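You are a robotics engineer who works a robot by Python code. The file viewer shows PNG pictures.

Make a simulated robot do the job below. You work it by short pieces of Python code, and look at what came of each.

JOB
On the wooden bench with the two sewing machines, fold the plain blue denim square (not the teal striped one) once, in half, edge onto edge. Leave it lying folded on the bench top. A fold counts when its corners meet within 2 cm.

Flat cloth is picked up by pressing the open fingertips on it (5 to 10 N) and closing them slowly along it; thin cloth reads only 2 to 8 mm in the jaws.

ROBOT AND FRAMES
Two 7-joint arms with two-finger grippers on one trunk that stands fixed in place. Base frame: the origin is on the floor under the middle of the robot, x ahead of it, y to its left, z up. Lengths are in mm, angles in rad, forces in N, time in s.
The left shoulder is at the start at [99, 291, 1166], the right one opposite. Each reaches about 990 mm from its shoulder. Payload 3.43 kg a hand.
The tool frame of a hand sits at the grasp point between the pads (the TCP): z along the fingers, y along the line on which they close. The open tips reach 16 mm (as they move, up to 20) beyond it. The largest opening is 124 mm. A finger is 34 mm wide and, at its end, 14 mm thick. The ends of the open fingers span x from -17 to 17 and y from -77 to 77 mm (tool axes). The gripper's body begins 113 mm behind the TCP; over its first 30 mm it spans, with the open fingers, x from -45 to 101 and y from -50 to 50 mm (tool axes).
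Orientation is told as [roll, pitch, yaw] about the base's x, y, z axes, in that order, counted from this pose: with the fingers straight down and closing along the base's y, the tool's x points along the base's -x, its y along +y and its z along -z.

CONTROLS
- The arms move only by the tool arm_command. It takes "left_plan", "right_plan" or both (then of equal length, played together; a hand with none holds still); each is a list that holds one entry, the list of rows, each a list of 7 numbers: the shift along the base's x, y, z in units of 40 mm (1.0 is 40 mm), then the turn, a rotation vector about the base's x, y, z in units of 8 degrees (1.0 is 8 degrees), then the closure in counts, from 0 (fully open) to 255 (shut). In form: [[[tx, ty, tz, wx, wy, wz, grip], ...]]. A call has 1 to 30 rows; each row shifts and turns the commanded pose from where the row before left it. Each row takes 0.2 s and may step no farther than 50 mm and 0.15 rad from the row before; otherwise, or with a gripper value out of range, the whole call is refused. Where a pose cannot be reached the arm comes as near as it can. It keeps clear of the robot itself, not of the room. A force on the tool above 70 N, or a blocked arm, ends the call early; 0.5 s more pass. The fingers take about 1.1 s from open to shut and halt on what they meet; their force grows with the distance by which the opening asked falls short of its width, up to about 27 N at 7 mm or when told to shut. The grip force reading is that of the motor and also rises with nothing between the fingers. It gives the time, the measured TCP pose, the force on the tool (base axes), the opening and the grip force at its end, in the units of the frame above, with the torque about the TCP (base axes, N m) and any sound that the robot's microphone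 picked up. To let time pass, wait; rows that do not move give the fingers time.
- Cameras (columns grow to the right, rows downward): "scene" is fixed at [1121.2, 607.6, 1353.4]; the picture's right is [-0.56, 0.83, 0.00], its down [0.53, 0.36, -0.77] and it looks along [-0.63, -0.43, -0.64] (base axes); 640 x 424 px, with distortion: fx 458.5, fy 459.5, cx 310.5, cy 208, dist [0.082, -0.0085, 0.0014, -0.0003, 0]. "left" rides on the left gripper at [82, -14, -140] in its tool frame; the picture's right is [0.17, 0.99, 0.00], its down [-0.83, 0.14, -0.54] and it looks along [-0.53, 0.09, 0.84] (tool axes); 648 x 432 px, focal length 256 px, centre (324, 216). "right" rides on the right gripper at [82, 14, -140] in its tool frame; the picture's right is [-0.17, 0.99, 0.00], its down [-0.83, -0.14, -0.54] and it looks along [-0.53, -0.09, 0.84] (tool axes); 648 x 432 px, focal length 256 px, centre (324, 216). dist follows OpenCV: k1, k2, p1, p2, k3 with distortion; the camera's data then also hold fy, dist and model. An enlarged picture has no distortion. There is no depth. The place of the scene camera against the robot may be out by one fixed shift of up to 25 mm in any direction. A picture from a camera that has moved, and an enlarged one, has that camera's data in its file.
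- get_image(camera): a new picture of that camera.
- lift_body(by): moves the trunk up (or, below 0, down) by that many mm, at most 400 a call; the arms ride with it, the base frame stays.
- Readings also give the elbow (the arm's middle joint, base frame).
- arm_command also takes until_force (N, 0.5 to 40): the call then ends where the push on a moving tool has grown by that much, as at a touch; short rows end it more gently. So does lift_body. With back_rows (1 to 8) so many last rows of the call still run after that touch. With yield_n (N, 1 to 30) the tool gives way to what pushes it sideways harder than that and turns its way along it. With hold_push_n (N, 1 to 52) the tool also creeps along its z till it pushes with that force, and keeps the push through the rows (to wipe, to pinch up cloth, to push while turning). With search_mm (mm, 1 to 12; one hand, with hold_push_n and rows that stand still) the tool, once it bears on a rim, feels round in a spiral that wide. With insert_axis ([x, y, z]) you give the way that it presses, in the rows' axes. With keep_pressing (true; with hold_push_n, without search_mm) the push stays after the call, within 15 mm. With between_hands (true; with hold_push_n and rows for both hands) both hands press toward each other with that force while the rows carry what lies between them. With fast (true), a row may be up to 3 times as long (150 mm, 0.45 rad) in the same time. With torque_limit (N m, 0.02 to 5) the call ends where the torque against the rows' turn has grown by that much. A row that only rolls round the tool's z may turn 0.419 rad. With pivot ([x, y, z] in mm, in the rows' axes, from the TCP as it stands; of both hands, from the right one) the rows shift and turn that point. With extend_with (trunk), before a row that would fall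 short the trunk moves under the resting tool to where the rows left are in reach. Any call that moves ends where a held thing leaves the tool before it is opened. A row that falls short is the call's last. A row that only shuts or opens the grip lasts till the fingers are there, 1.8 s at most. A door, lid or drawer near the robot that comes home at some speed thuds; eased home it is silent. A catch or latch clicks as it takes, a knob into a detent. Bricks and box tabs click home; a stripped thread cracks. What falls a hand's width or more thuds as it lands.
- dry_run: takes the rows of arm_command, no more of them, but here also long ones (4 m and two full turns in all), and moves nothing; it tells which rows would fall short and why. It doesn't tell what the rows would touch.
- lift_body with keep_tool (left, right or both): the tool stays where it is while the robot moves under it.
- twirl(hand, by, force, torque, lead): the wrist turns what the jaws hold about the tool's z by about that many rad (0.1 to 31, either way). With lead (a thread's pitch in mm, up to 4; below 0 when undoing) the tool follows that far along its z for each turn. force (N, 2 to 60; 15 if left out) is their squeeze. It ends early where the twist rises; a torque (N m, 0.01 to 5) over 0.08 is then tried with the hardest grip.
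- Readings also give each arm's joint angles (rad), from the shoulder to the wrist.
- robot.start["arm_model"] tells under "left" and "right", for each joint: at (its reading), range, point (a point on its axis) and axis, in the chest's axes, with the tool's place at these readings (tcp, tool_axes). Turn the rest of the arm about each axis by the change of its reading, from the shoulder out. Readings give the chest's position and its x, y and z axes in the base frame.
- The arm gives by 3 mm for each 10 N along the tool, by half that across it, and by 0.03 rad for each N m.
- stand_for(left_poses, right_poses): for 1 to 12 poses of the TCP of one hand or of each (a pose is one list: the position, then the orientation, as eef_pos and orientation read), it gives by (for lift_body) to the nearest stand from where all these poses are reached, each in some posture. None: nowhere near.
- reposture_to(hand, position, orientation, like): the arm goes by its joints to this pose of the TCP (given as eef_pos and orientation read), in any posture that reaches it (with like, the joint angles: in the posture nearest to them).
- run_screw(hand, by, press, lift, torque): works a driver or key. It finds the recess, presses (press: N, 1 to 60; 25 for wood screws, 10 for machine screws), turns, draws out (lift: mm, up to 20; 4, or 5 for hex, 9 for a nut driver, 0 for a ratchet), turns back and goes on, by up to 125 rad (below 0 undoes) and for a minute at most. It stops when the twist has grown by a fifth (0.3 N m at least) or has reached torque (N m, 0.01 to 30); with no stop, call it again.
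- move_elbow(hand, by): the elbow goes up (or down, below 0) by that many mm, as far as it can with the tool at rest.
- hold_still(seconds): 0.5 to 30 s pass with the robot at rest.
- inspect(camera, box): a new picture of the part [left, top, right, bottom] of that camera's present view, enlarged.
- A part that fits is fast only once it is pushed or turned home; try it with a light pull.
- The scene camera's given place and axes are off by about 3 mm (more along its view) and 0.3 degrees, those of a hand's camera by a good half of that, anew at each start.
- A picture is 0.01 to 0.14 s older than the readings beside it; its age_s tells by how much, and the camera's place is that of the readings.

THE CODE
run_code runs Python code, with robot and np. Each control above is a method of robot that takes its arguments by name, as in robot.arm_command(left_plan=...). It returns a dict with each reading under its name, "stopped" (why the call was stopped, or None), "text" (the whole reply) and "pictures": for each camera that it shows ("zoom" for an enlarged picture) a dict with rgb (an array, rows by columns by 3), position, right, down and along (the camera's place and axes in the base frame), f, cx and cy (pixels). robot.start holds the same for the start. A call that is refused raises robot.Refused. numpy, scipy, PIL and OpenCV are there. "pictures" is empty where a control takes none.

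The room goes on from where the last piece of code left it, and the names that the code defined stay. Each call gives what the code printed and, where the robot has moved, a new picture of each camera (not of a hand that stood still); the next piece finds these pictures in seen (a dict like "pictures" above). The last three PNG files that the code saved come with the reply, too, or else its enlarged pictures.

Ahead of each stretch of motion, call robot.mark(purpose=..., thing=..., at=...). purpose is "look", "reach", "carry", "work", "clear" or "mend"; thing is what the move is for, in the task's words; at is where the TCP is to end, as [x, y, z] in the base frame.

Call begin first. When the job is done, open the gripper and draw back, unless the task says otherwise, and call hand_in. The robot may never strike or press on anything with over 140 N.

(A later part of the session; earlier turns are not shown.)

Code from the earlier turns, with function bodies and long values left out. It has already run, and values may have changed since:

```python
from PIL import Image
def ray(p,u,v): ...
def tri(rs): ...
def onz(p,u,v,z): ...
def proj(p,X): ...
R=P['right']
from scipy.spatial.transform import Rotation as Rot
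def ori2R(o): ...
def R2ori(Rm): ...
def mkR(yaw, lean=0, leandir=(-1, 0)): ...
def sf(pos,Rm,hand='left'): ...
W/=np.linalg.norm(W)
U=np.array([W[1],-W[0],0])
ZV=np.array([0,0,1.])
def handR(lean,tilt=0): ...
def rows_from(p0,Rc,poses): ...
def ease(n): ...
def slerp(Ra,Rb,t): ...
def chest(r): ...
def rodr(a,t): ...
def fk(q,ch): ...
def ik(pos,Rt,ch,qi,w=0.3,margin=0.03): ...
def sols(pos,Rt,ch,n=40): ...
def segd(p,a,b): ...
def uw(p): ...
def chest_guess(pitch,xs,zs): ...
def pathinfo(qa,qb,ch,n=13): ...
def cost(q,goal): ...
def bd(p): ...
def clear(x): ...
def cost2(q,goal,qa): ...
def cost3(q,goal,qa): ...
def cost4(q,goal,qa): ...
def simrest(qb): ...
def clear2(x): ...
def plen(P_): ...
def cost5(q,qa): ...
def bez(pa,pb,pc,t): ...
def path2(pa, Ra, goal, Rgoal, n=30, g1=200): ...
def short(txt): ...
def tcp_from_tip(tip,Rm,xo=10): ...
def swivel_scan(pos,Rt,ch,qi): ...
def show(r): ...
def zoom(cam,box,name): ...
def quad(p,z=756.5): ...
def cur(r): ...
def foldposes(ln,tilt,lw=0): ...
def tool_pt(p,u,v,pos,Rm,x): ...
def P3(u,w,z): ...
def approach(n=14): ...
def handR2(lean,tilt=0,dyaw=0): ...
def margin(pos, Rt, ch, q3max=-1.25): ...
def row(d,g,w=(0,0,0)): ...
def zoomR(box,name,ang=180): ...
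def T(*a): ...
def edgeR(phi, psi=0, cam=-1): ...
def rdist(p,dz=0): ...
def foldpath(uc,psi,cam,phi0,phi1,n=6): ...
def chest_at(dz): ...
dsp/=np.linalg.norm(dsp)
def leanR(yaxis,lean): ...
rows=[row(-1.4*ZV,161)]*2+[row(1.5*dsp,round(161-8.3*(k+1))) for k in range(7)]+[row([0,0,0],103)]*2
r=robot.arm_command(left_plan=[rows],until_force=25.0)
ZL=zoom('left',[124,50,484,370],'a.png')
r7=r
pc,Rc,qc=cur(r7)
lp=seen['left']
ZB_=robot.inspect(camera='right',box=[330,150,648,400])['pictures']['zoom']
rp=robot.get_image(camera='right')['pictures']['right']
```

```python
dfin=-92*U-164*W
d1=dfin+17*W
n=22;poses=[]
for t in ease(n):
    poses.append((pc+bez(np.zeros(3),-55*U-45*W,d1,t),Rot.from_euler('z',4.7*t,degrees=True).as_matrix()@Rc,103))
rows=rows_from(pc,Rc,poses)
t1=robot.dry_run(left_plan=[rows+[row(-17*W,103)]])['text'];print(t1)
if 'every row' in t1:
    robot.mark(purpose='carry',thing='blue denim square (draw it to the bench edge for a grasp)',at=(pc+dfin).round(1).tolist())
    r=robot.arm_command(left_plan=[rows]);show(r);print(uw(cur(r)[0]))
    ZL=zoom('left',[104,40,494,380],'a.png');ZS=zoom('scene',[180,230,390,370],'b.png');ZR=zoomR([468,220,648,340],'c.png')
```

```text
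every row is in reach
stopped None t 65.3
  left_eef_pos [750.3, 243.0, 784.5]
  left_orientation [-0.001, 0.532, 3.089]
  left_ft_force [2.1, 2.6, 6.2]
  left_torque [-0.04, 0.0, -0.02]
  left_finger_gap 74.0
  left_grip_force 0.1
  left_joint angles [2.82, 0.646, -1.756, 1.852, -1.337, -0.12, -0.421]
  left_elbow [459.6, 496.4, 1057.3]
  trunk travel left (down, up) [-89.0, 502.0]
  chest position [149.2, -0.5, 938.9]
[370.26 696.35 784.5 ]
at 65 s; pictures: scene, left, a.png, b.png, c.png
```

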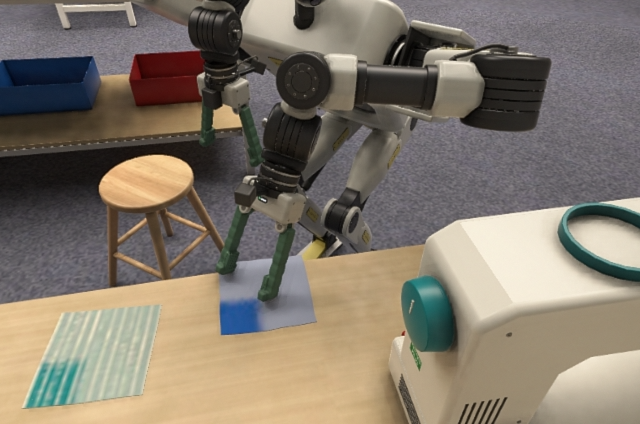

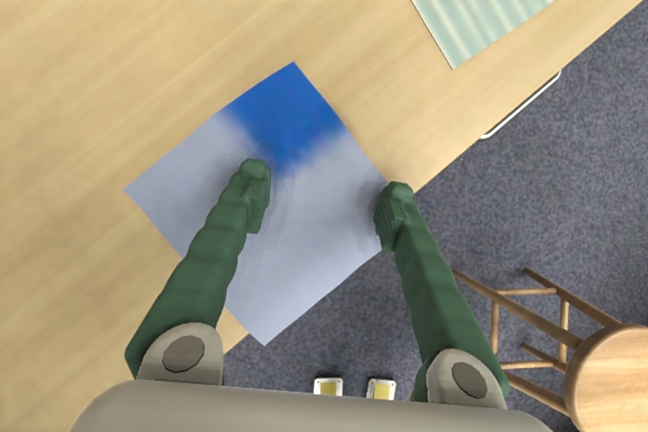

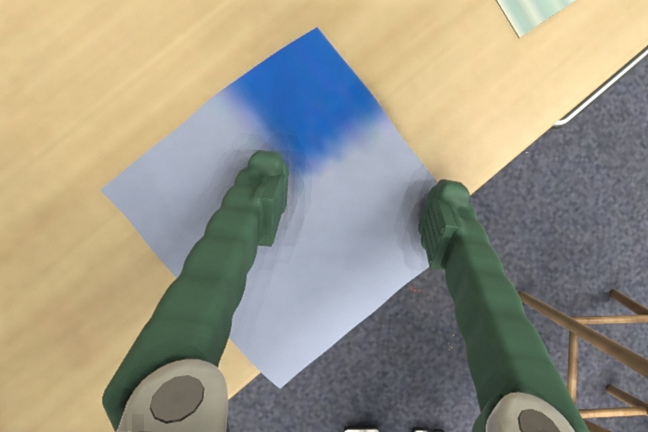

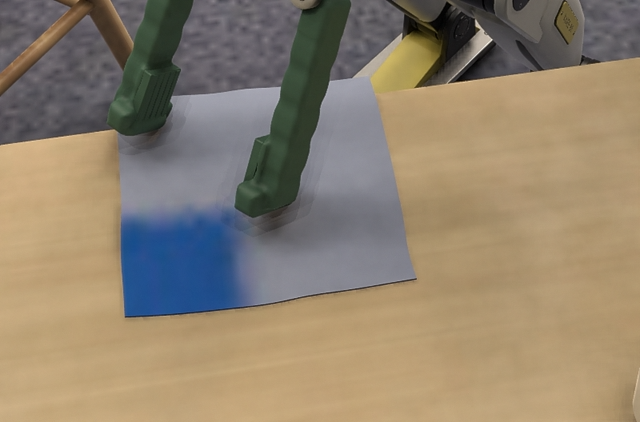

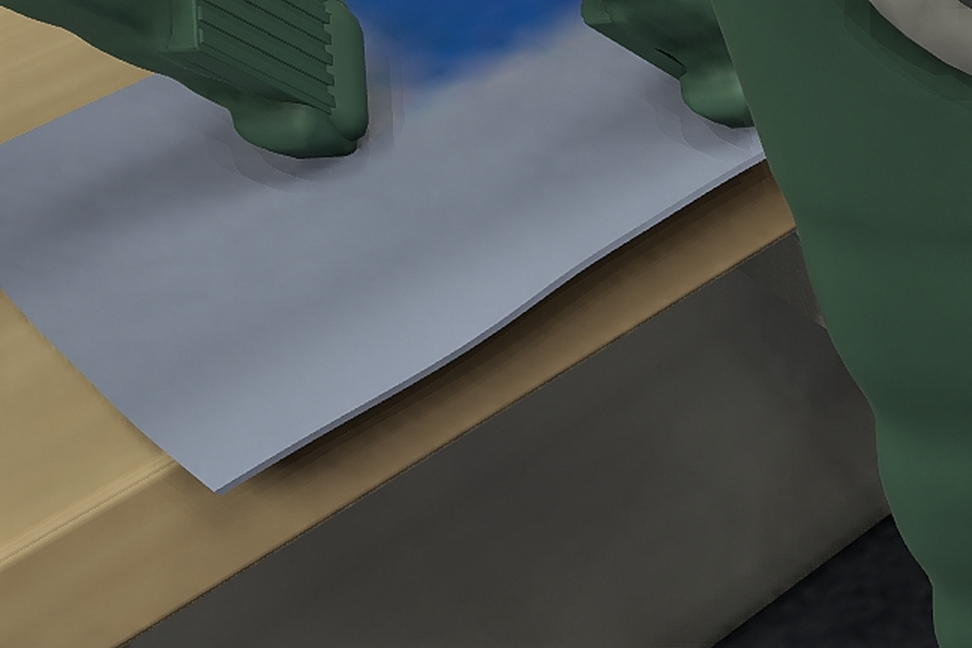

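```python
r8=r;pc,Rc,qc=cur(r8)
for nm,q in (('A',(281,389)),('B',(102,190)),('C',(318,27)),('DA',(428,267))): print(nm,uw(onz(ZL,*q,757)))
print('bench edge',[uw(onz(ZL,*q,755.5)).round(1).tolist() for q in [(647,46),(472,192),(260,374),(230,399)]])
ZS2=dict(ZS)
print('scene',[uw(onz(ZS,*q,757)).round(1).tolist() for q in [(368,78),(416,278),(124,316),(175,95)]],'edge',[uw(onz(ZS,*q,755.5)).round(1).tolist() for q in [(0,144),(377,94),(639,58)]])
```

```text
A [270.23 645.04 757.  ]
B [273.63 795.5  757.  ]
C [423.61 788.59 757.  ]
DA [383.11 641.67 757.  ]
bench edge [[577.1, 654.7, 755.5], [433.3, 658.1, 755.5], [266.6, 659.7, 755.5], [244.1, 660.3, 755.5]]
scene [[282.7, 647.1, 757.0], [285.2, 791.2, 757.0], [432.7, 784.0, 757.0], [395.1, 637.7, 757.0]] edge [[494.7, 654.1, 755.5], [279.7, 659.4, 755.5], [120.3, 662.3, 755.5]]
at 65 s; pictures: none, as the robot has not moved
```

```python
rows=[row(-3*W,103),row(-4.5*W,103),row(-4.5*W,103),row(-3*W,103),row(2.0*ZV,103),row(5*ZV,103),row(8*ZV-2*W,103),row(9*ZV-6*W,103),row(6*ZV-7*W,103)]
t1=robot.dry_run(left_plan=[rows])['text'];print(t1)
if 'every row' in t1:
    r=robot.arm_command(left_plan=[rows]);show(r);print(uw(cur(r)[0]))
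    if r['stopped'] is None:
        robot.mark(purpose='reach',thing='overhanging edge of the blue denim square',at=P3(346,634,768).round(1).tolist())
        r=robot.lift_body(by=230,keep_tool='left');show(r);print(uw(cur(r)[0]),r['right_eef_pos'],r['chest axes'])
    ZL=zoom('left',[104,40,494,380],'a.png');ZS=zoom('scene',[180,220,390,360],'b.png')
```

```text
every row is in reach
stopped None t 67.5
  left_eef_pos [729.7, 222.6, 811.6]
  left_orientation [-0.003, 0.529, 3.086]
  left_ft_force [0.5, -0.6, -0.9]
  left_torque [0.0, -0.01, 0.0]
  left_finger_gap 74.0
  left_grip_force 0.0
  left_joint angles [2.882, 0.606, -1.735, 1.894, -1.384, -0.065, -0.337]
  left_elbow [455.4, 481.9, 1080.0]
  trunk travel left (down, up) [-89.0, 502.0]
  chest position [149.3, -0.6, 938.9]
[369.64 667.37 811.6 ]
stopped None t 71.6
  left_eef_pos [729.9, 221.3, 809.3]
  left_orientation [-0.002, 0.524, 3.086]
  left_ft_force [0.0, 0.2, 0.0]
  left_torque [0.03, -0.02, 0.03]
  left_finger_gap 74.0
  left_grip_force 0.1
  left_joint angles [2.286, 0.527, -1.981, 1.648, -0.942, -0.389, -0.555]
  left_elbow [445.8, 457.5, 1195.5]
  trunk travel left (down, up) [-319.0, 272.0]
  chest position [80.4, 0.5, 1179.3]
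[370.68 666.57 809.3 ] [512.7, 1.4, 1046.6] [[0.8219, 0.0, -0.5696], [0.0, 1.0, 0.0], [0.5696, 0.0, 0.8219]]
at 72 s; pictures: scene, right, left, a.png, b.png
```

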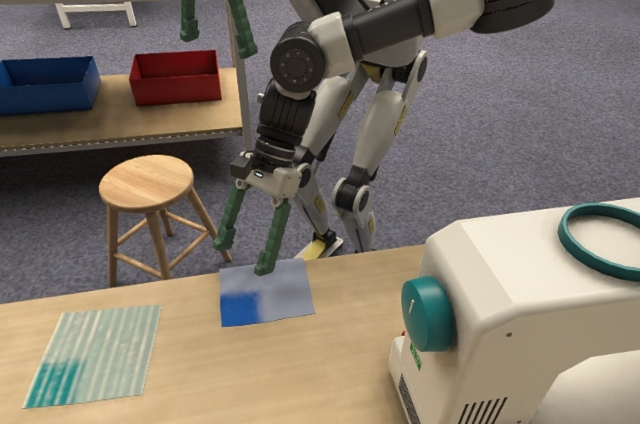

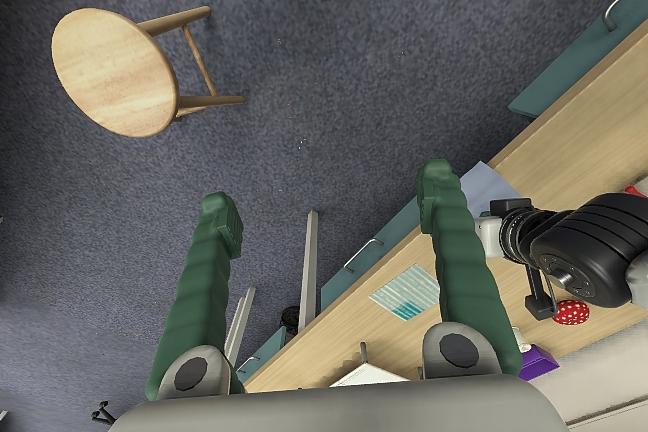

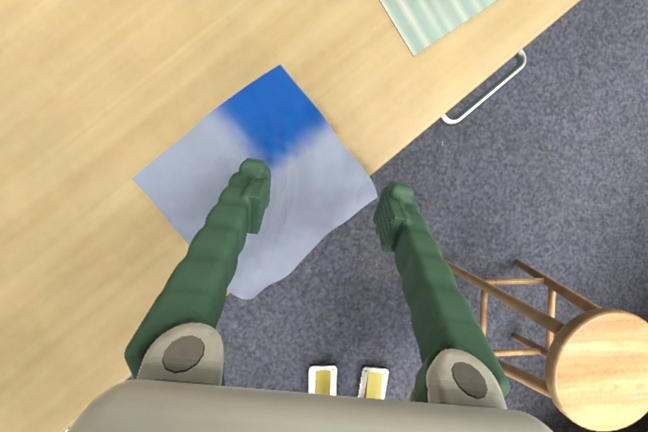

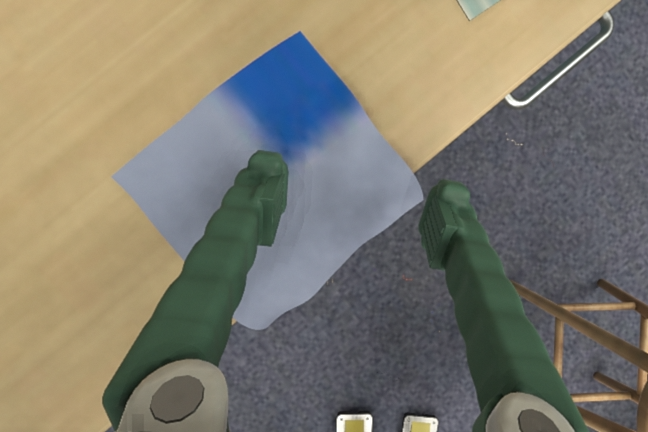

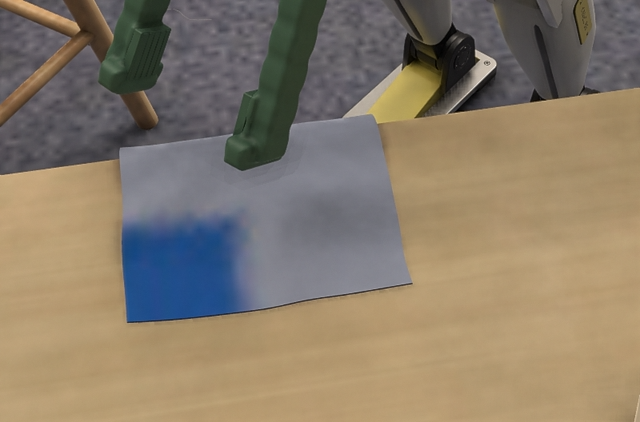

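```python
r9=r;pc,Rc,qc=cur(r9);ch9=chest(r9)
ZR=zoom('right',[440,140,530,200],'c.png');ZL=zoom('left',[205,165,415,305],'a.png');ZS=zoom('scene',[205,245,325,335],'b.png')
```

```text
at 72 s; pictures: c.png, a.png, b.png
```

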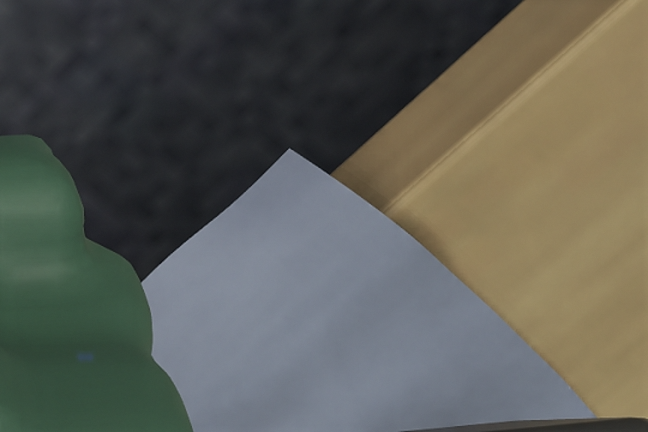

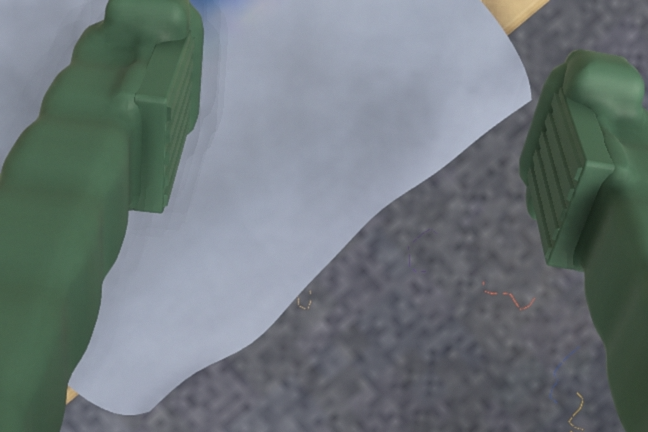

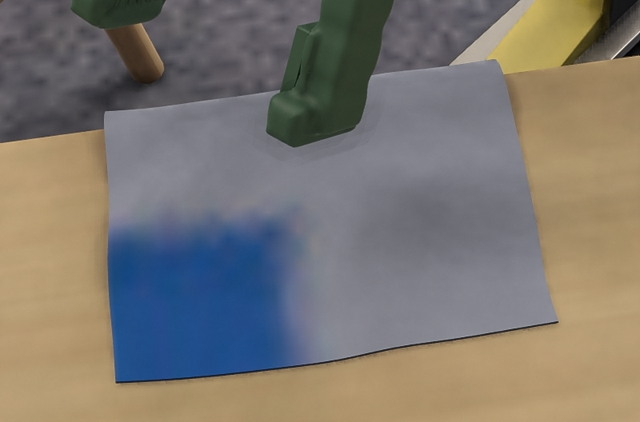

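```python
print('A',T((ZR,289.5,148.5),(ZL,148,411)))
print('D ray',[uw(onz(ZL,531,100,z)).round(1).tolist() for z in (755,745,740,735,730)])
for q in [(440,170),(380,211),(310,280),(255,340),(190,376)]:
    print(q,[uw(onz(ZL,*q,z)).round(1).tolist() for z in (750,740,732)])
for q in [(289.5,148.5),(220,215),(142,281)]:
    print('R',q,[uw(onz(ZR,*q,z)).round(1).tolist() for z in (750,740,732)])
lp=seen['left']
print('B',uw(onz(lp,133.5,179,757)),'C',uw(onz(lp,280,65,757)))
print('scene B,C',[uw(onz(ZS,*q,757)).round(1).tolist() for q in [(557,321),(116,381)]],'edge',[uw(onz(ZS,*q,755.5)).round(1).tolist() for q in [(0,143),(510,73)]])
print('bench edge R',[uw(onz(ZR,*q,755.5)).round(1).tolist() for q in [(390,216),(640,2)]])
```

```text
A ([273.6, 642.1, 741.6], [1.1, 1.1])
D ray [[413.2, 639.6, 755.0], [415.6, 637.8, 745.0], [416.8, 636.9, 740.0], [417.9, 636.0, 735.0], [419.1, 635.2, 730.0]]
(440, 170) [[381.6, 640.7, 750.0], [382.5, 639.1, 740.0], [383.2, 637.7, 732.0]]
(380, 211) [[361.2, 643.2, 750.0], [361.2, 641.6, 740.0], [361.1, 640.4, 732.0]]
(310, 280) [[333.6, 641.5, 750.0], [332.3, 639.9, 740.0], [331.3, 638.6, 732.0]]
(255, 340) [[310.9, 638.9, 750.0], [308.6, 637.2, 740.0], [306.8, 635.8, 732.0]]
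(190, 376) [[290.8, 643.4, 750.0], [287.6, 641.8, 740.0], [285.0, 640.6, 732.0]]
R (289.5, 148.5) [[275.1, 635.2, 750.0], [274.6, 642.7, 740.0], [274.1, 648.6, 732.0]]
R (220, 215) [[296.3, 635.3, 750.0], [296.2, 642.8, 740.0], [296.1, 648.8, 732.0]]
R (142, 281) [[319.5, 633.5, 750.0], [319.9, 640.9, 740.0], [320.3, 646.9, 732.0]]
B [273.97 778.32 757.  ] C [420.85 773.01 757.  ]
scene B,C [[284.1, 775.4, 757.0], [430.6, 769.6, 757.0]] edge [[466.1, 655.4, 755.5], [277.1, 658.8, 755.5]]
bench edge R [[272.5, 666.8, 755.5], [206.0, 669.4, 755.5]]
at 72 s; pictures: none, as the robot has not moved
```

```python
UC=347.5
def seq(phi,psi,cam,phi1=110):
    Rg_=edgeR(phi,psi,cam)
    out=[(P3(UC,610,800),slerp(Rc,Rg_,0.6),150),(P3(UC-10,600,755),Rg_,150),(P3(UC-6,634,755),Rg_,150),(P3(UC-6,635,770),Rg_,255)]
    for t in np.linspace(0,1,7)[1:]:
        a=np.pi*t
        out.append((P3(UC-6,635+65*(1-np.cos(a)),770+58*np.sin(a)+14*t),edgeR(phi+(phi1-phi)*t,psi,cam),255))
    return out
for cam in (1,-1):
  for phi in (5,12,20):
    for psi in (20,28,35,42):
        print(cam,phi,psi,short(robot.dry_run(left_plan=[rows_from(pc,Rc,seq(phi,psi,cam))])['text']))
```

```text
1 5 20 row 1: the arm would meet the other arm [1, 2, 3, 4, 5, 6]
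1 5 28 row 1: the arm would meet the other arm [1, 2, 3, 4, 5, 6]
1 5 35 row 1: the arm would meet the other arm [1, 2, 3, 4, 5]
1 5 42 row 2: joint 3, 5 at its end (1 is at the shoulder) [2, 3, 4, 5, 6, 7, 8, 9]
1 12 20 row 1: the arm would meet the other arm [1, 2, 3, 4, 5, 6]
1 12 28 row 1: the arm would meet the other arm [1, 2, 3, 4, 5]
1 12 35 row 1: the arm would meet the other arm [1, 2, 3, 4, 5]
1 12 42 row 2: joint 3, 5 at its end (1 is at the shoulder) [2, 3, 4, 5, 6]
1 20 20 row 1: the arm would meet the other arm [1, 2, 3, 4, 5]
1 20 28 row 1: the arm would meet the other arm [1, 2, 3, 4, 5]
1 20 35 row 2: joint 3, 5 at its end (1 is at the shoulder) [2, 3, 4]
1 20 42 row 5: joint 3 at its end (1 is at the shoulder) [5, 6, 7, 8, 9, 10]
-1 5 20 OK
-1 5 28 OK
-1 5 35 row 8: the arm would meet the robot's body [8]
-1 5 42 OK
-1 12 20 OK
-1 12 28 OK
-1 12 35 row 8: the arm would meet the robot's body [8]
-1 12 42 OK
-1 20 20 OK
-1 20 28 OK
-1 20 35 OK
-1 20 42 OK
at 72 s; pictures: scene
```

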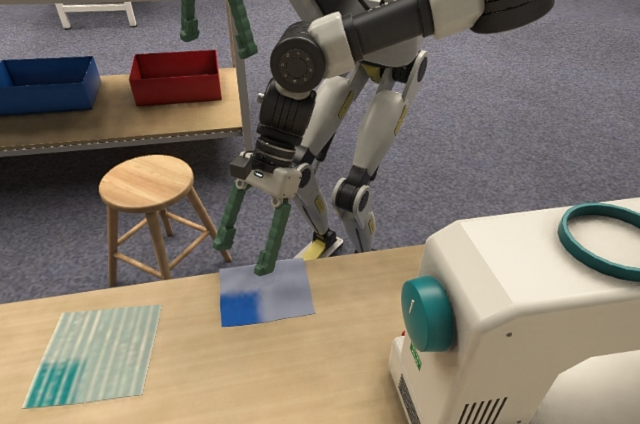

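```python
def seq2(phi,psi,phi1):
    Rg_=edgeR(phi,psi,-1);out=[]
    pre_=P3(UC-12,610,752)
    for t in np.linspace(0,1,9)[1:]:
        out.append((bez(pc,P3(UC,580,830),pre_,t),slerp(Rc,Rg_,min(1,1.15*t)),150))
    out+=[(P3(UC-5,634,752),Rg_,150),(P3(UC-5,635,770),Rg_,255)]
    for t in np.linspace(0,1,13)[1:]:
        a=np.pi*t
        out.append((P3(UC-5,635+65*(1-np.cos(a)),770+58*np.sin(a)+14*t),edgeR(phi+(phi1-phi)*t,psi,-1),255))
    return out
for phi in (4,10):
  for psi in (5,10,15,20,25):
    print(phi,psi,[short(robot.dry_run(left_plan=[rows_from(pc,Rc,seq2(phi,psi,p1_))])['text']) for p1_ in (105,120)])
qq=qc.copy()
for p,Rm,g in seq2(8,18,115):
    qq,e=ik(p,Rm,ch9,qq,w=1,margin=0.02);x=fk(qq,ch9);print(qq,round(e,1),uw(x[2][3]).round(),round(clear2(x)))
```

```text
4 5 ['row 7: joint 6 at its end (1 is at the shoulder) [7, 8]', 'row 7: joint 6 at its end (1 is at the shoulder) [7, 8, 22]']
4 10 ['row 7: joint 6 at its end (1 is at the shoulder) [7]', 'row 7: joint 6 at its end (1 is at the shoulder) [7, 22]']
4 15 ['OK', 'row 22: the arm is stretched [22]']
4 20 ['OK', 'OK']
4 25 ['row 5: joint 3, 5 at its end (1 is at the shoulder) [5]', 'row 5: joint 3, 5 at its end (1 is at the shoulder) [5]']
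10 5 ['row 7: joint 6 at its end (1 is at the shoulder) [7]', 'row 7: joint 6 at its end (1 is at the shoulder) [7, 22]']
10 10 ['OK', 'row 22: the arm is stretched [22]']
10 15 ['OK', 'row 22: the arm is stretched [22]']
10 20 ['OK', 'OK']
10 25 ['OK', 'OK']
[ 2.23  0.61 -1.95  1.82 -0.85 -0.64 -0.31] 0.0 [ -29.  649. 1172.] 37
[ 2.14  0.65 -1.93  1.94 -0.73 -0.92 -0.13] 0.0 [ -45.  652. 1143.] 34
[ 2.08  0.63 -2.01  2.   -0.47 -1.2  -0.03] 0.0 [ -42.  649. 1121.] 33
[ 2.11  0.5  -2.23  1.99 -0.27 -1.44  0.25] 0.0 [   4.  635. 1126.] 35
[ 2.04  0.4  -2.27  1.92 -0.15 -1.66  0.46] 0.0 [  36.  617. 1098.] 38
[ 1.94  0.32 -2.26  1.8  -0.05 -1.83  0.64] 0.0 [  58.  595. 1062.] 40
[ 1.85  0.25 -2.23  1.66  0.06 -1.94  0.78] 0.0 [  72.  573. 1028.] 38
[ 1.83  0.24 -2.26  1.61  0.06 -1.91  0.81] 0.0 [  72.  569. 1021.] 32
[ 1.85  0.26 -2.25  1.57  0.06 -1.85  0.8 ] 0.0 [  68.  574. 1026.] 8
[ 1.87  0.28 -2.23  1.62  0.06 -1.87  0.78] 0.0 [  64.  582. 1036.] 7
[ 1.85  0.4  -2.06  1.74  0.08 -1.79  0.65] 0.0 [  27.  603. 1037.] 10
[ 1.75  0.52 -1.8   1.82  0.11 -1.71  0.45] 0.0 [ -19.  613. 1017.] 14
[ 1.53  0.57 -1.4   1.86  0.13 -1.65  0.17] 0.0 [-61. 599. 968.] 24
[ 1.28  0.49 -0.94  1.87  0.13 -1.62 -0.16] 0.0 [-76. 553. 905.] 35
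[ 1.14  0.31 -0.56  1.83  0.1  -1.64 -0.45] 0.0 [-51. 497. 862.] 44
[ 1.13  0.14 -0.29  1.75  0.08 -1.7  -0.67] 0.0 [ -7. 459. 852.] 50
[ 1.19  0.02 -0.08  1.64  0.07 -1.76 -0.82] 0.0 [ 35. 446. 864.] 52
[ 1.29  0.   -0.03  1.49  0.4  -1.83 -1.14] 0.0 [ 59. 462. 889.] 51
[ 1.4   0.    0.02  1.28  0.65 -1.88 -1.39] 0.0 [ 80. 483. 921.] 47
[ 1.52  0.    0.11  1.03  0.78 -1.9  -1.55] 0.0 [ 97. 505. 958.] 34
[ 1.64  0.    0.28  0.76  0.69 -1.86 -1.54] 0.0 [108. 525. 997.] 12
[ 1.79  0.07  0.49  0.4   0.46 -1.74 -1.38] 0.0 [ 101.  560. 1049.] -14
at 72 s; pictures: scene
```

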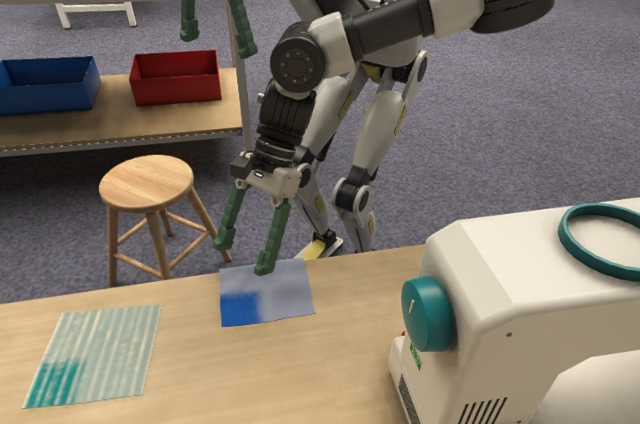

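```python
PHI,PSI=10,15
Rg=edgeR(PHI,PSI,-1)
G0=round(255-38/0.484)
def fingerpts(p,Rm,gap):
    return [p+Rm@np.array([x,sg*(gap/2+y),z]) for sg in (1,-1) for x in (-17,17) for y in (0,15) for z in (21,0,-30)]
def clothdist(X):
    u,w,z=uw(X);d1=np.hypot(max(0,636-w),max(0,z-759)) if z>735 else np.hypot(max(0,636-w),735-z)
    return d1
pre_=P3(UC-10,614,752)
c1,c2=P3(UC+10,610,835),P3(UC-18,565,762)
def bez3(a,b,c,d,t): return (1-t)**3*a+3*t*(1-t)**2*b+3*t*t*(1-t)*c+t**3*d
poses=[(bez3(pc,c1,c2,pre_,t),slerp(Rc,Rg,min(1,1.2*t)),round(103+(G0-103)*min(1,1.4*t))) for t in ease(24)]
print([round(min(clothdist(X) for X in fingerpts(p,Rm,124-0.484*g))) for p,Rm,g in poses])
rows=rows_from(pc,Rc,poses);mx=np.linalg.norm(np.array(rows)[:,3:6],axis=1).max()*np.radians(8);print(mx)
ext=[(P3(UC-4,635,752),Rg,G0),(P3(UC-4,630,770),Rg,255),(P3(UC-4,660,815),edgeR(35,PSI,-1),255),(P3(UC-4,700,828),edgeR(60,PSI,-1),255),(P3(UC-4,740,815),edgeR(85,PSI,-1),255),(P3(UC-4,765,784),edgeR(105,PSI,-1),255)]
t1=robot.dry_run(left_plan=[rows_from(pc,Rc,poses+ext)])['text'];print(t1)
```

```text
[24, 23, 22, 20, 18, 15, 11, 7, 9, 16, 11, 7, 11, 16, 18, 19, 20, 19, 17, 15, 12, 9, 7, 6]
0.13767198730170782
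every row is in reach
at 72 s; pictures: scene
```

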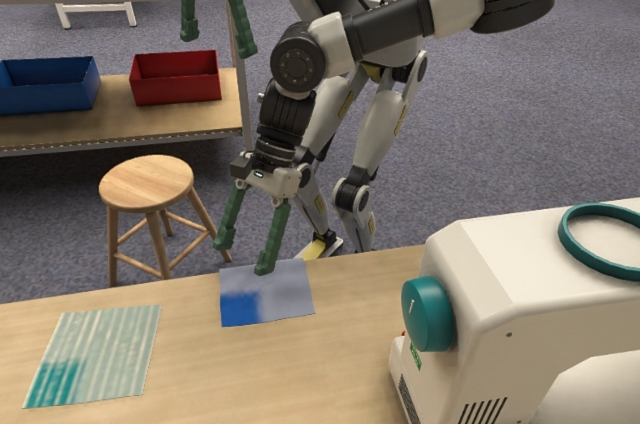

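```python
c1,c2=P3(UC+10,595,850),P3(UC-18,558,768)
poses=[(bez3(pc,c1,c2,pre_,t),slerp(Rc,Rg,min(1,1.2*t)),round(103+(G0-103)*min(1,1.8*t))) for t in ease(24)]
cd=[round(min(clothdist(X) for X in fingerpts(p,Rm,124-0.484*g))) for p,Rm,g in poses];print(cd)
rows=rows_from(pc,Rc,poses)
t1=robot.dry_run(left_plan=[rows_from(pc,Rc,poses+ext)])['text'];print(t1)
if 'every row' in t1 and min(cd[:20])>=12:
    r=robot.arm_command(left_plan=[rows]);show(r);print(uw(cur(r)[0]))
    ZL=zoom('left',[144,80,504,320],'a.png');ZS=zoom('scene',[195,215,345,335],'b.png')
```

```text
[25, 25, 25, 25, 24, 22, 19, 18, 21, 26, 23, 21, 21, 23, 25, 25, 24, 23, 21, 17, 13, 9, 7, 6]
every row is in reach
stopped None t 76.8
  left_eef_pos [668.5, 208.6, 752.7]
  left_orientation [1.407, -0.04, -1.026]
  left_ft_force [0.3, 0.2, -0.1]
  left_torque [-0.01, 0.0, -0.02]
  left_finger_gap 37.9
  left_grip_force 0.1
  left_joint angles [1.731, 0.293, -2.004, 1.595, -0.281, -1.925, 0.955]
  left_elbow [433.7, 375.2, 995.9]
  trunk travel left (down, up) [-319.0, 272.0]
  chest position [80.7, 0.5, 1178.9]
[335.39 614.75 752.7 ]
at 77 s; pictures: scene, left, a.png, b.png
```

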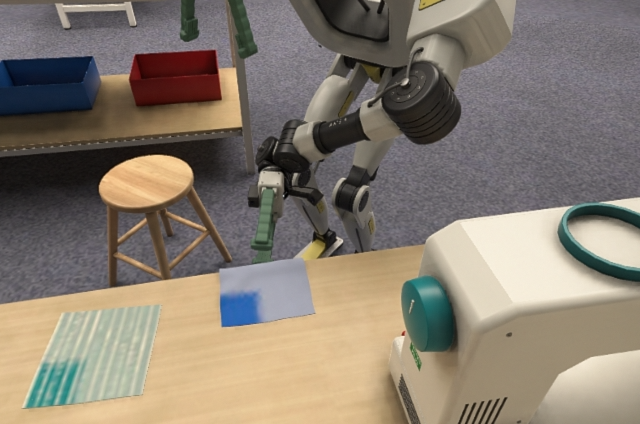

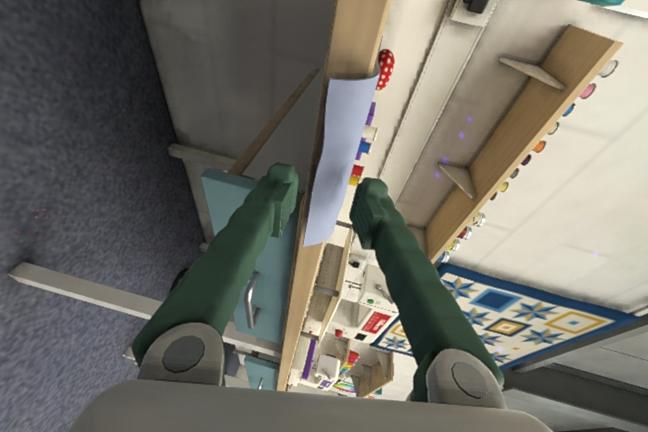

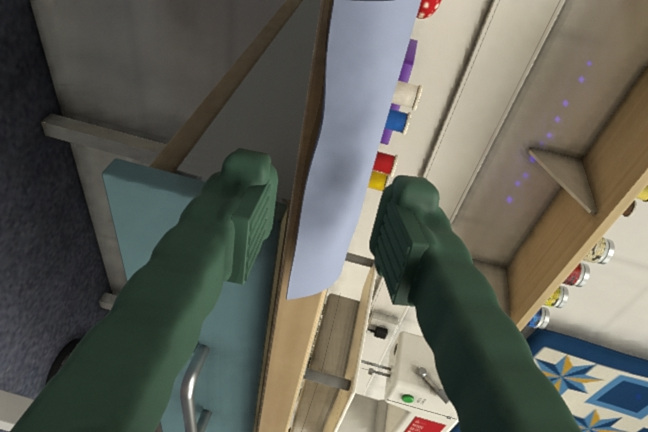

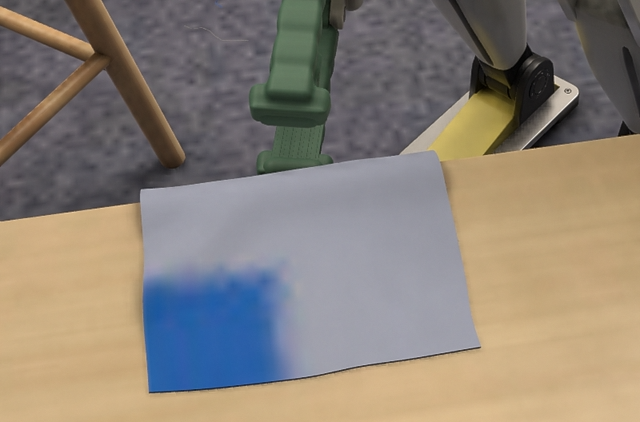

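```python
r10=r;pc,Rc,qc=cur(r10)
def zoomU(box,name,ang=90,k=1.5):
    p=robot.inspect(camera='left',box=box)['pictures']['zoom'];im=Image.fromarray(p['rgb']).rotate(ang,expand=True);im=im.resize((int(im.width*k),int(im.height*k)),Image.LANCZOS);im.save(name);return p
ZL=zoom('left',[190,65,480,258],'a.png');zoomU([190,65,480,258],'b.png')
def onw(p,u,v,w):
    o,d=ray(p,u,v);return o+d*(w-o@W)/(d@W)
def onu(p,u,v,uu):
    o,d=ray(p,u,v);return o+d*(uu-o@U)/(d@U)
lp=seen['left'];print('cam',uw(np.array(lp['position'])))
for q in [(329,80),(325,110),(323,145),(315,178),(309,210),(304,246)]: print(q,[uw(onw(lp,*q,w)).round(1).tolist() for w in (637,641,645)])
print('A by u',uw(onu(lp,329,80,272)),'D by u',uw(onu(lp,304,246,418)))
```

```text
cam [222.51 498.73 760.  ]
(329, 80) [[271.7, 637.0, 740.8], [273.1, 641.0, 740.2], [274.6, 645.0, 739.6]]
(325, 110) [[287.4, 637.0, 741.2], [289.3, 641.0, 740.7], [291.2, 645.0, 740.2]]
(323, 145) [[309.2, 637.0, 743.6], [311.7, 641.0, 743.1], [314.2, 645.0, 742.6]]
(315, 178) [[336.1, 637.0, 742.1], [339.3, 641.0, 741.6], [342.6, 645.0, 741.1]]
(309, 210) [[368.8, 637.0, 741.7], [373.1, 641.0, 741.2], [377.3, 645.0, 740.6]]
(304, 246) [[417.5, 637.0, 742.7], [423.1, 641.0, 742.2], [428.8, 645.0, 741.7]]
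A by u [272.   637.8  740.64] D by u [418.   637.37 742.63]
at 77 s; pictures: a.png, b.png
```

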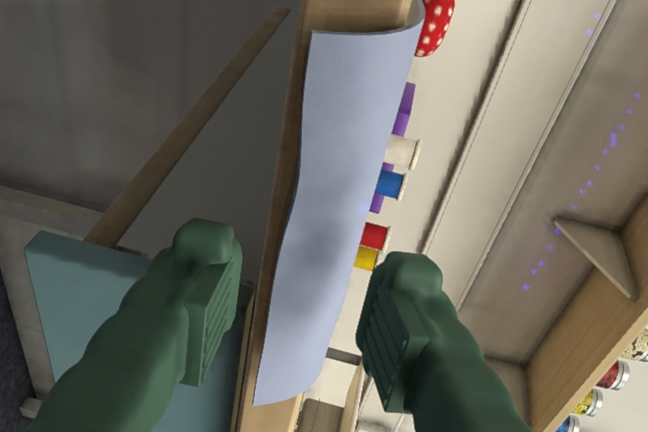

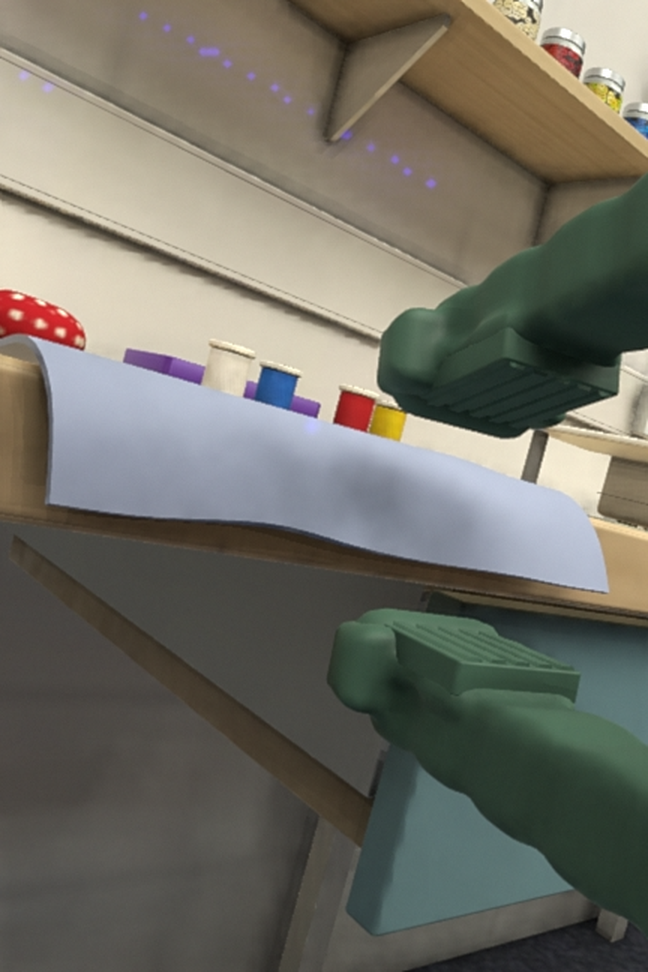

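```python
tgt=P3(343,635,756)
poses=[(pc+(tgt-pc)*t,Rc,G0) for t in ease(7)]
rows=rows_from(pc,Rc,poses)
r=robot.arm_command(left_plan=[rows],until_force=4.0);show(r);print(uw(cur(r)[0]))
zoomU([230,60,440,270],'b.png');ZS=zoom('scene',[195,215,345,335],'c.png')
```

```text
stopped None t 78.5
  left_eef_pos [690.1, 216.4, 758.0]
  left_orientation [1.405, -0.04, -1.026]
  left_ft_force [-0.3, 0.3, 0.7]
  left_torque [-0.04, 0.0, -0.02]
  left_finger_gap 37.9
  left_grip_force 0.1
  left_joint angles [1.754, 0.305, -2.002, 1.564, -0.286, -1.873, 0.951]
  left_elbow [437.9, 378.7, 998.9]
  trunk travel left (down, up) [-319.0, 272.0]
  chest position [80.7, 0.5, 1179.0]
[345.49 635.38 758.  ]
at 79 s; pictures: scene, left, b.png, c.png
```

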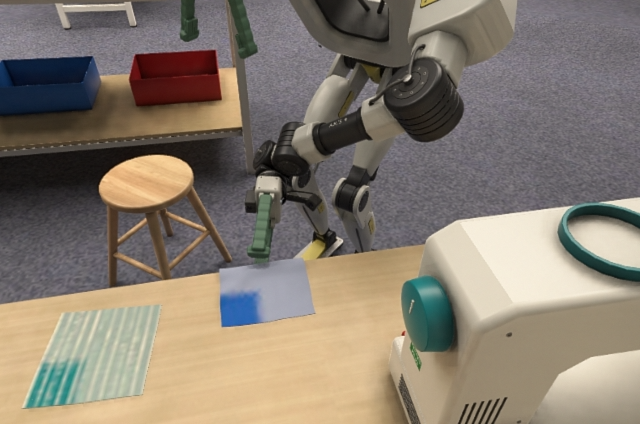

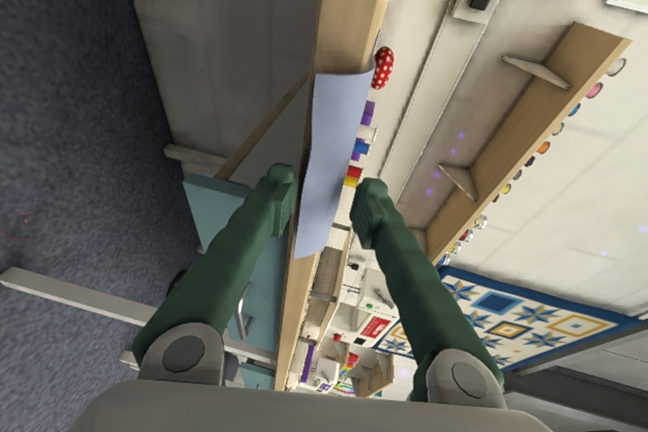

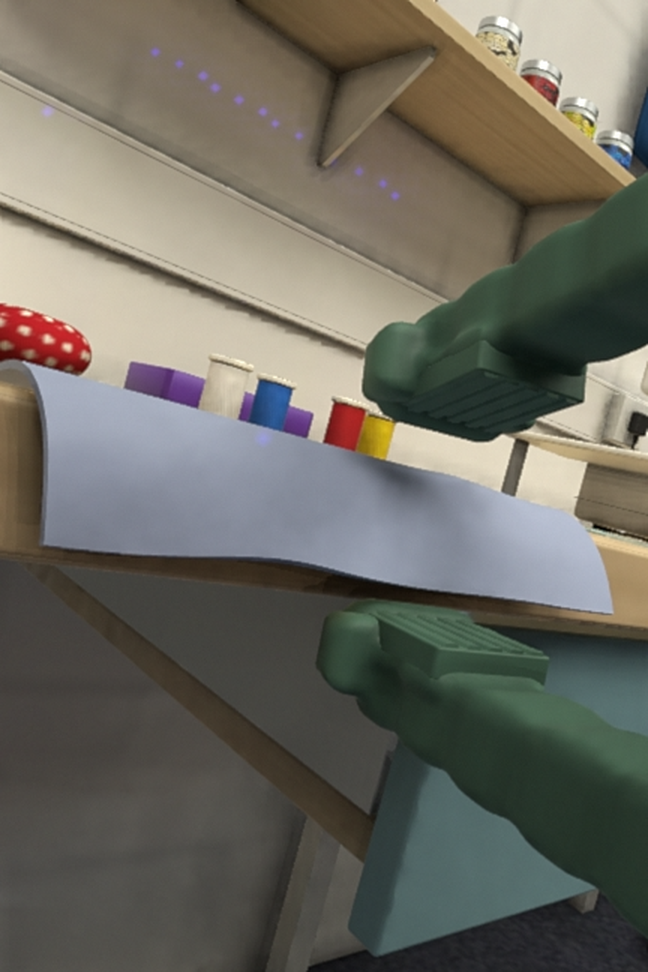

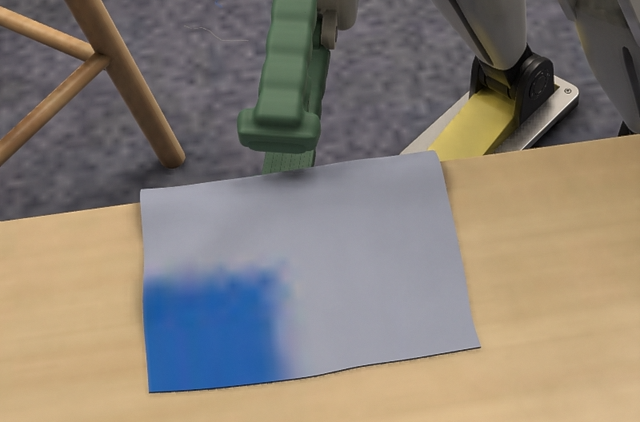

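```python
r11=r
robot.mark(purpose='work',thing='edge of the blue denim square (scoop and grip)',at=P3(343,635,765).round(1).tolist())
steps=[(0,0,2.0),(-0.5,-0.5,2.5),(-0.5,-3,4),(-0.5,-3,4.5),(-0.5,-2,5),(0,-0.5,4)]
rows=[row(P3(*s_),G0) for s_ in steps]
r=robot.arm_command(left_plan=[rows],until_force=5.0);show(r);print(uw(cur(r)[0]))
zoomU([220,70,420,270],'b.png');ZS=zoom('scene',[195,215,345,335],'c.png')
```

```text
stopped None t 80.1
  left_eef_pos [682.2, 210.7, 779.6]
  left_orientation [1.405, -0.04, -1.026]
  left_ft_force [0.0, -0.3, 0.5]
  left_torque [-0.03, -0.01, 0.0]
  left_finger_gap 37.9
  left_grip_force 0.1
  left_joint angles [1.761, 0.326, -1.957, 1.635, -0.293, -1.92, 0.909]
  left_elbow [437.9, 383.6, 1006.7]
  trunk travel left (down, up) [-319.0, 272.0]
  chest position [80.6, 0.4, 1179.0]
[343.77 625.79 779.6 ]
at 80 s; pictures: scene, left, b.png, c.png
```

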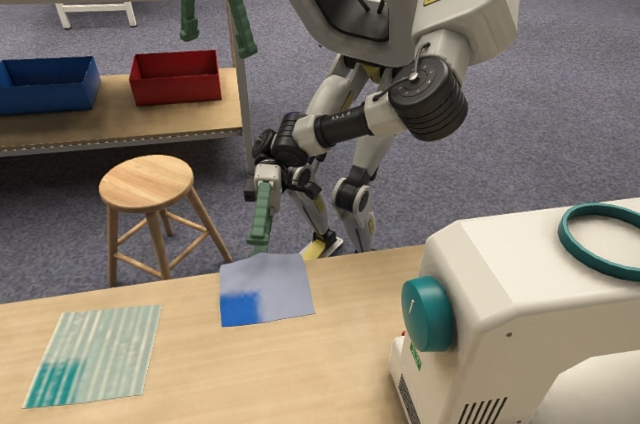

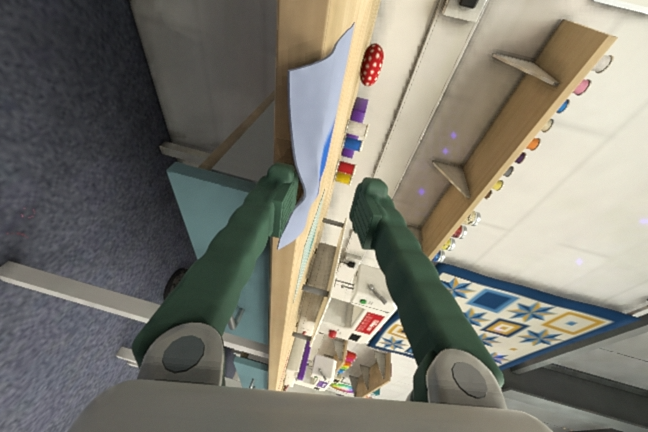

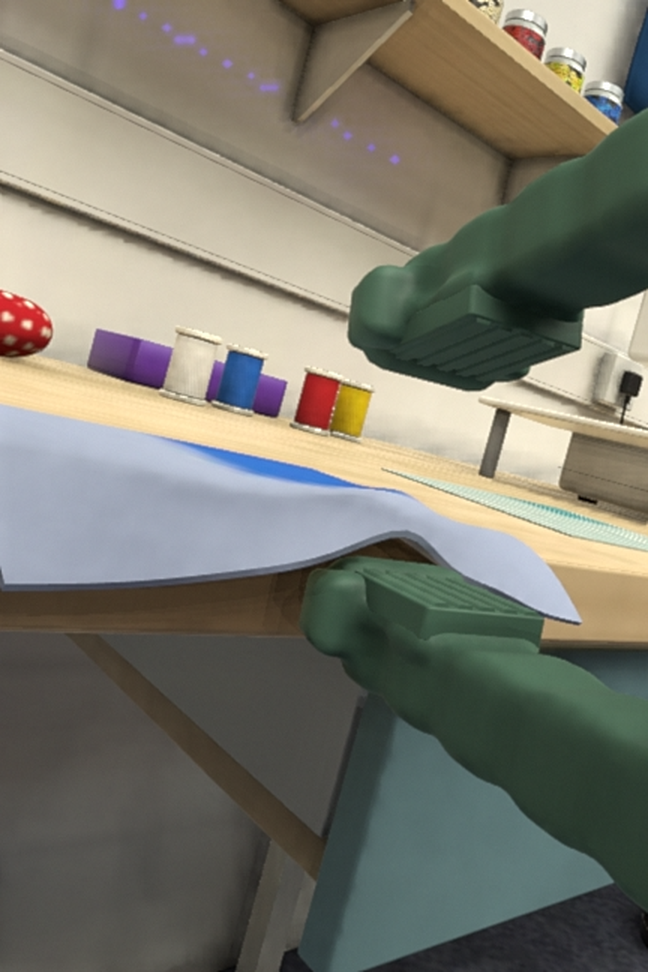

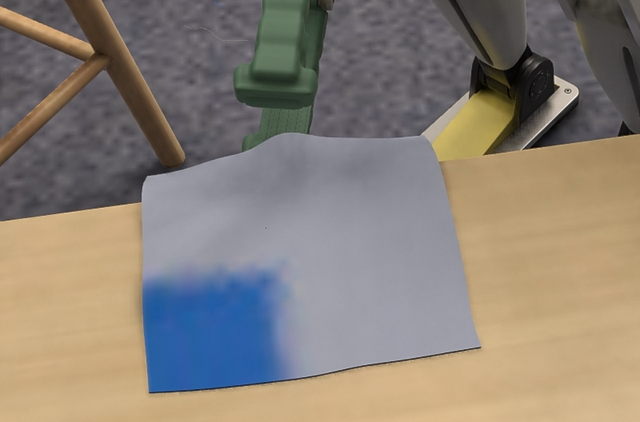

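```python
r12=r;pc,Rc,qc=cur(r12)
ZL=zoom('left',[220,70,420,270],'a.png')
def shifted(p):
    q=dict(p);q['position']=np.array(p['position'])+P3(-10,1.5,0);return q
print('peak',T((ZL,291,267),(shifted(ZS),287,133)))
for nm,v in (('lip centre',(0,19,13)),('tip centre',(0,19,20))):
    for sg in (1,-1):
        X=pc+Rc@(np.array(v)*[1,sg,1]);print(nm,uw(X),proj(ZL,X),proj(shifted(ZS),X))
```

```text
peak ([342.9, 633.4, 764.1], [0.2, 0.2])
lip centre [347.19 641.39 796.18] [393.24 286.21] [275.39  99.3 ]
lip centre [347.04 634.94 758.73] [274.11 268.42] [279.66 143.62]
tip centre [348.99 648.06 795.03] [391.29 275.66] [273.46 110.98]
tip centre [348.84 641.61 757.58] [276.06 258.26] [277.83 155.13]
at 80 s; pictures: a.png
```

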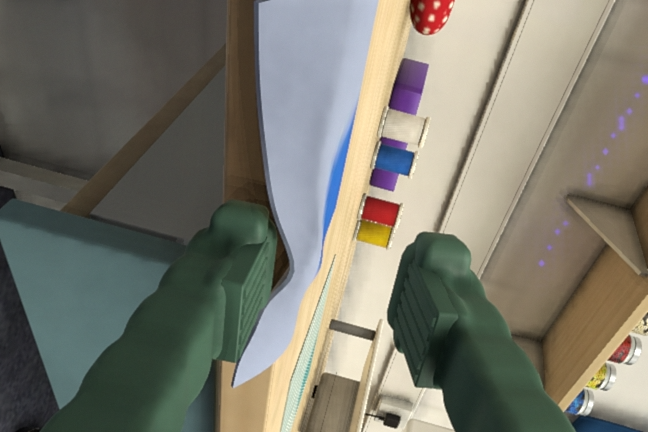

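```python
rows=[row(P3(0,2,0.7),G0),row(P3(0,3.5,0.7),G0),row(P3(0,3.5,0.6),G0),row(P3(0,3,0.5),G0)]
r=robot.arm_command(left_plan=[rows],until_force=3.0);show(r);print(uw(cur(r)[0]))
ZL=zoom('left',[220,70,420,270],'a.png');zoomU([240,130,380,270],'b.png');ZS=zoom('scene',[195,215,345,335],'c.png')
```

```text
stopped None t 81.3
  left_eef_pos [690.9, 221.6, 781.6]
  left_orientation [1.405, -0.04, -1.026]
  left_ft_force [-0.2, 0.4, -0.3]
  left_torque [0.02, 0.01, -0.03]
  left_finger_gap 37.9
  left_grip_force 0.0
  left_joint angles [1.775, 0.342, -1.962, 1.63, -0.298, -1.895, 0.915]
  left_elbow [436.0, 393.0, 1011.3]
  trunk travel left (down, up) [-319.0, 272.0]
  chest position [80.6, 0.6, 1179.0]
[342.45 639.67 781.6 ]
at 81 s; pictures: scene, left, a.png, b.png, c.png
```

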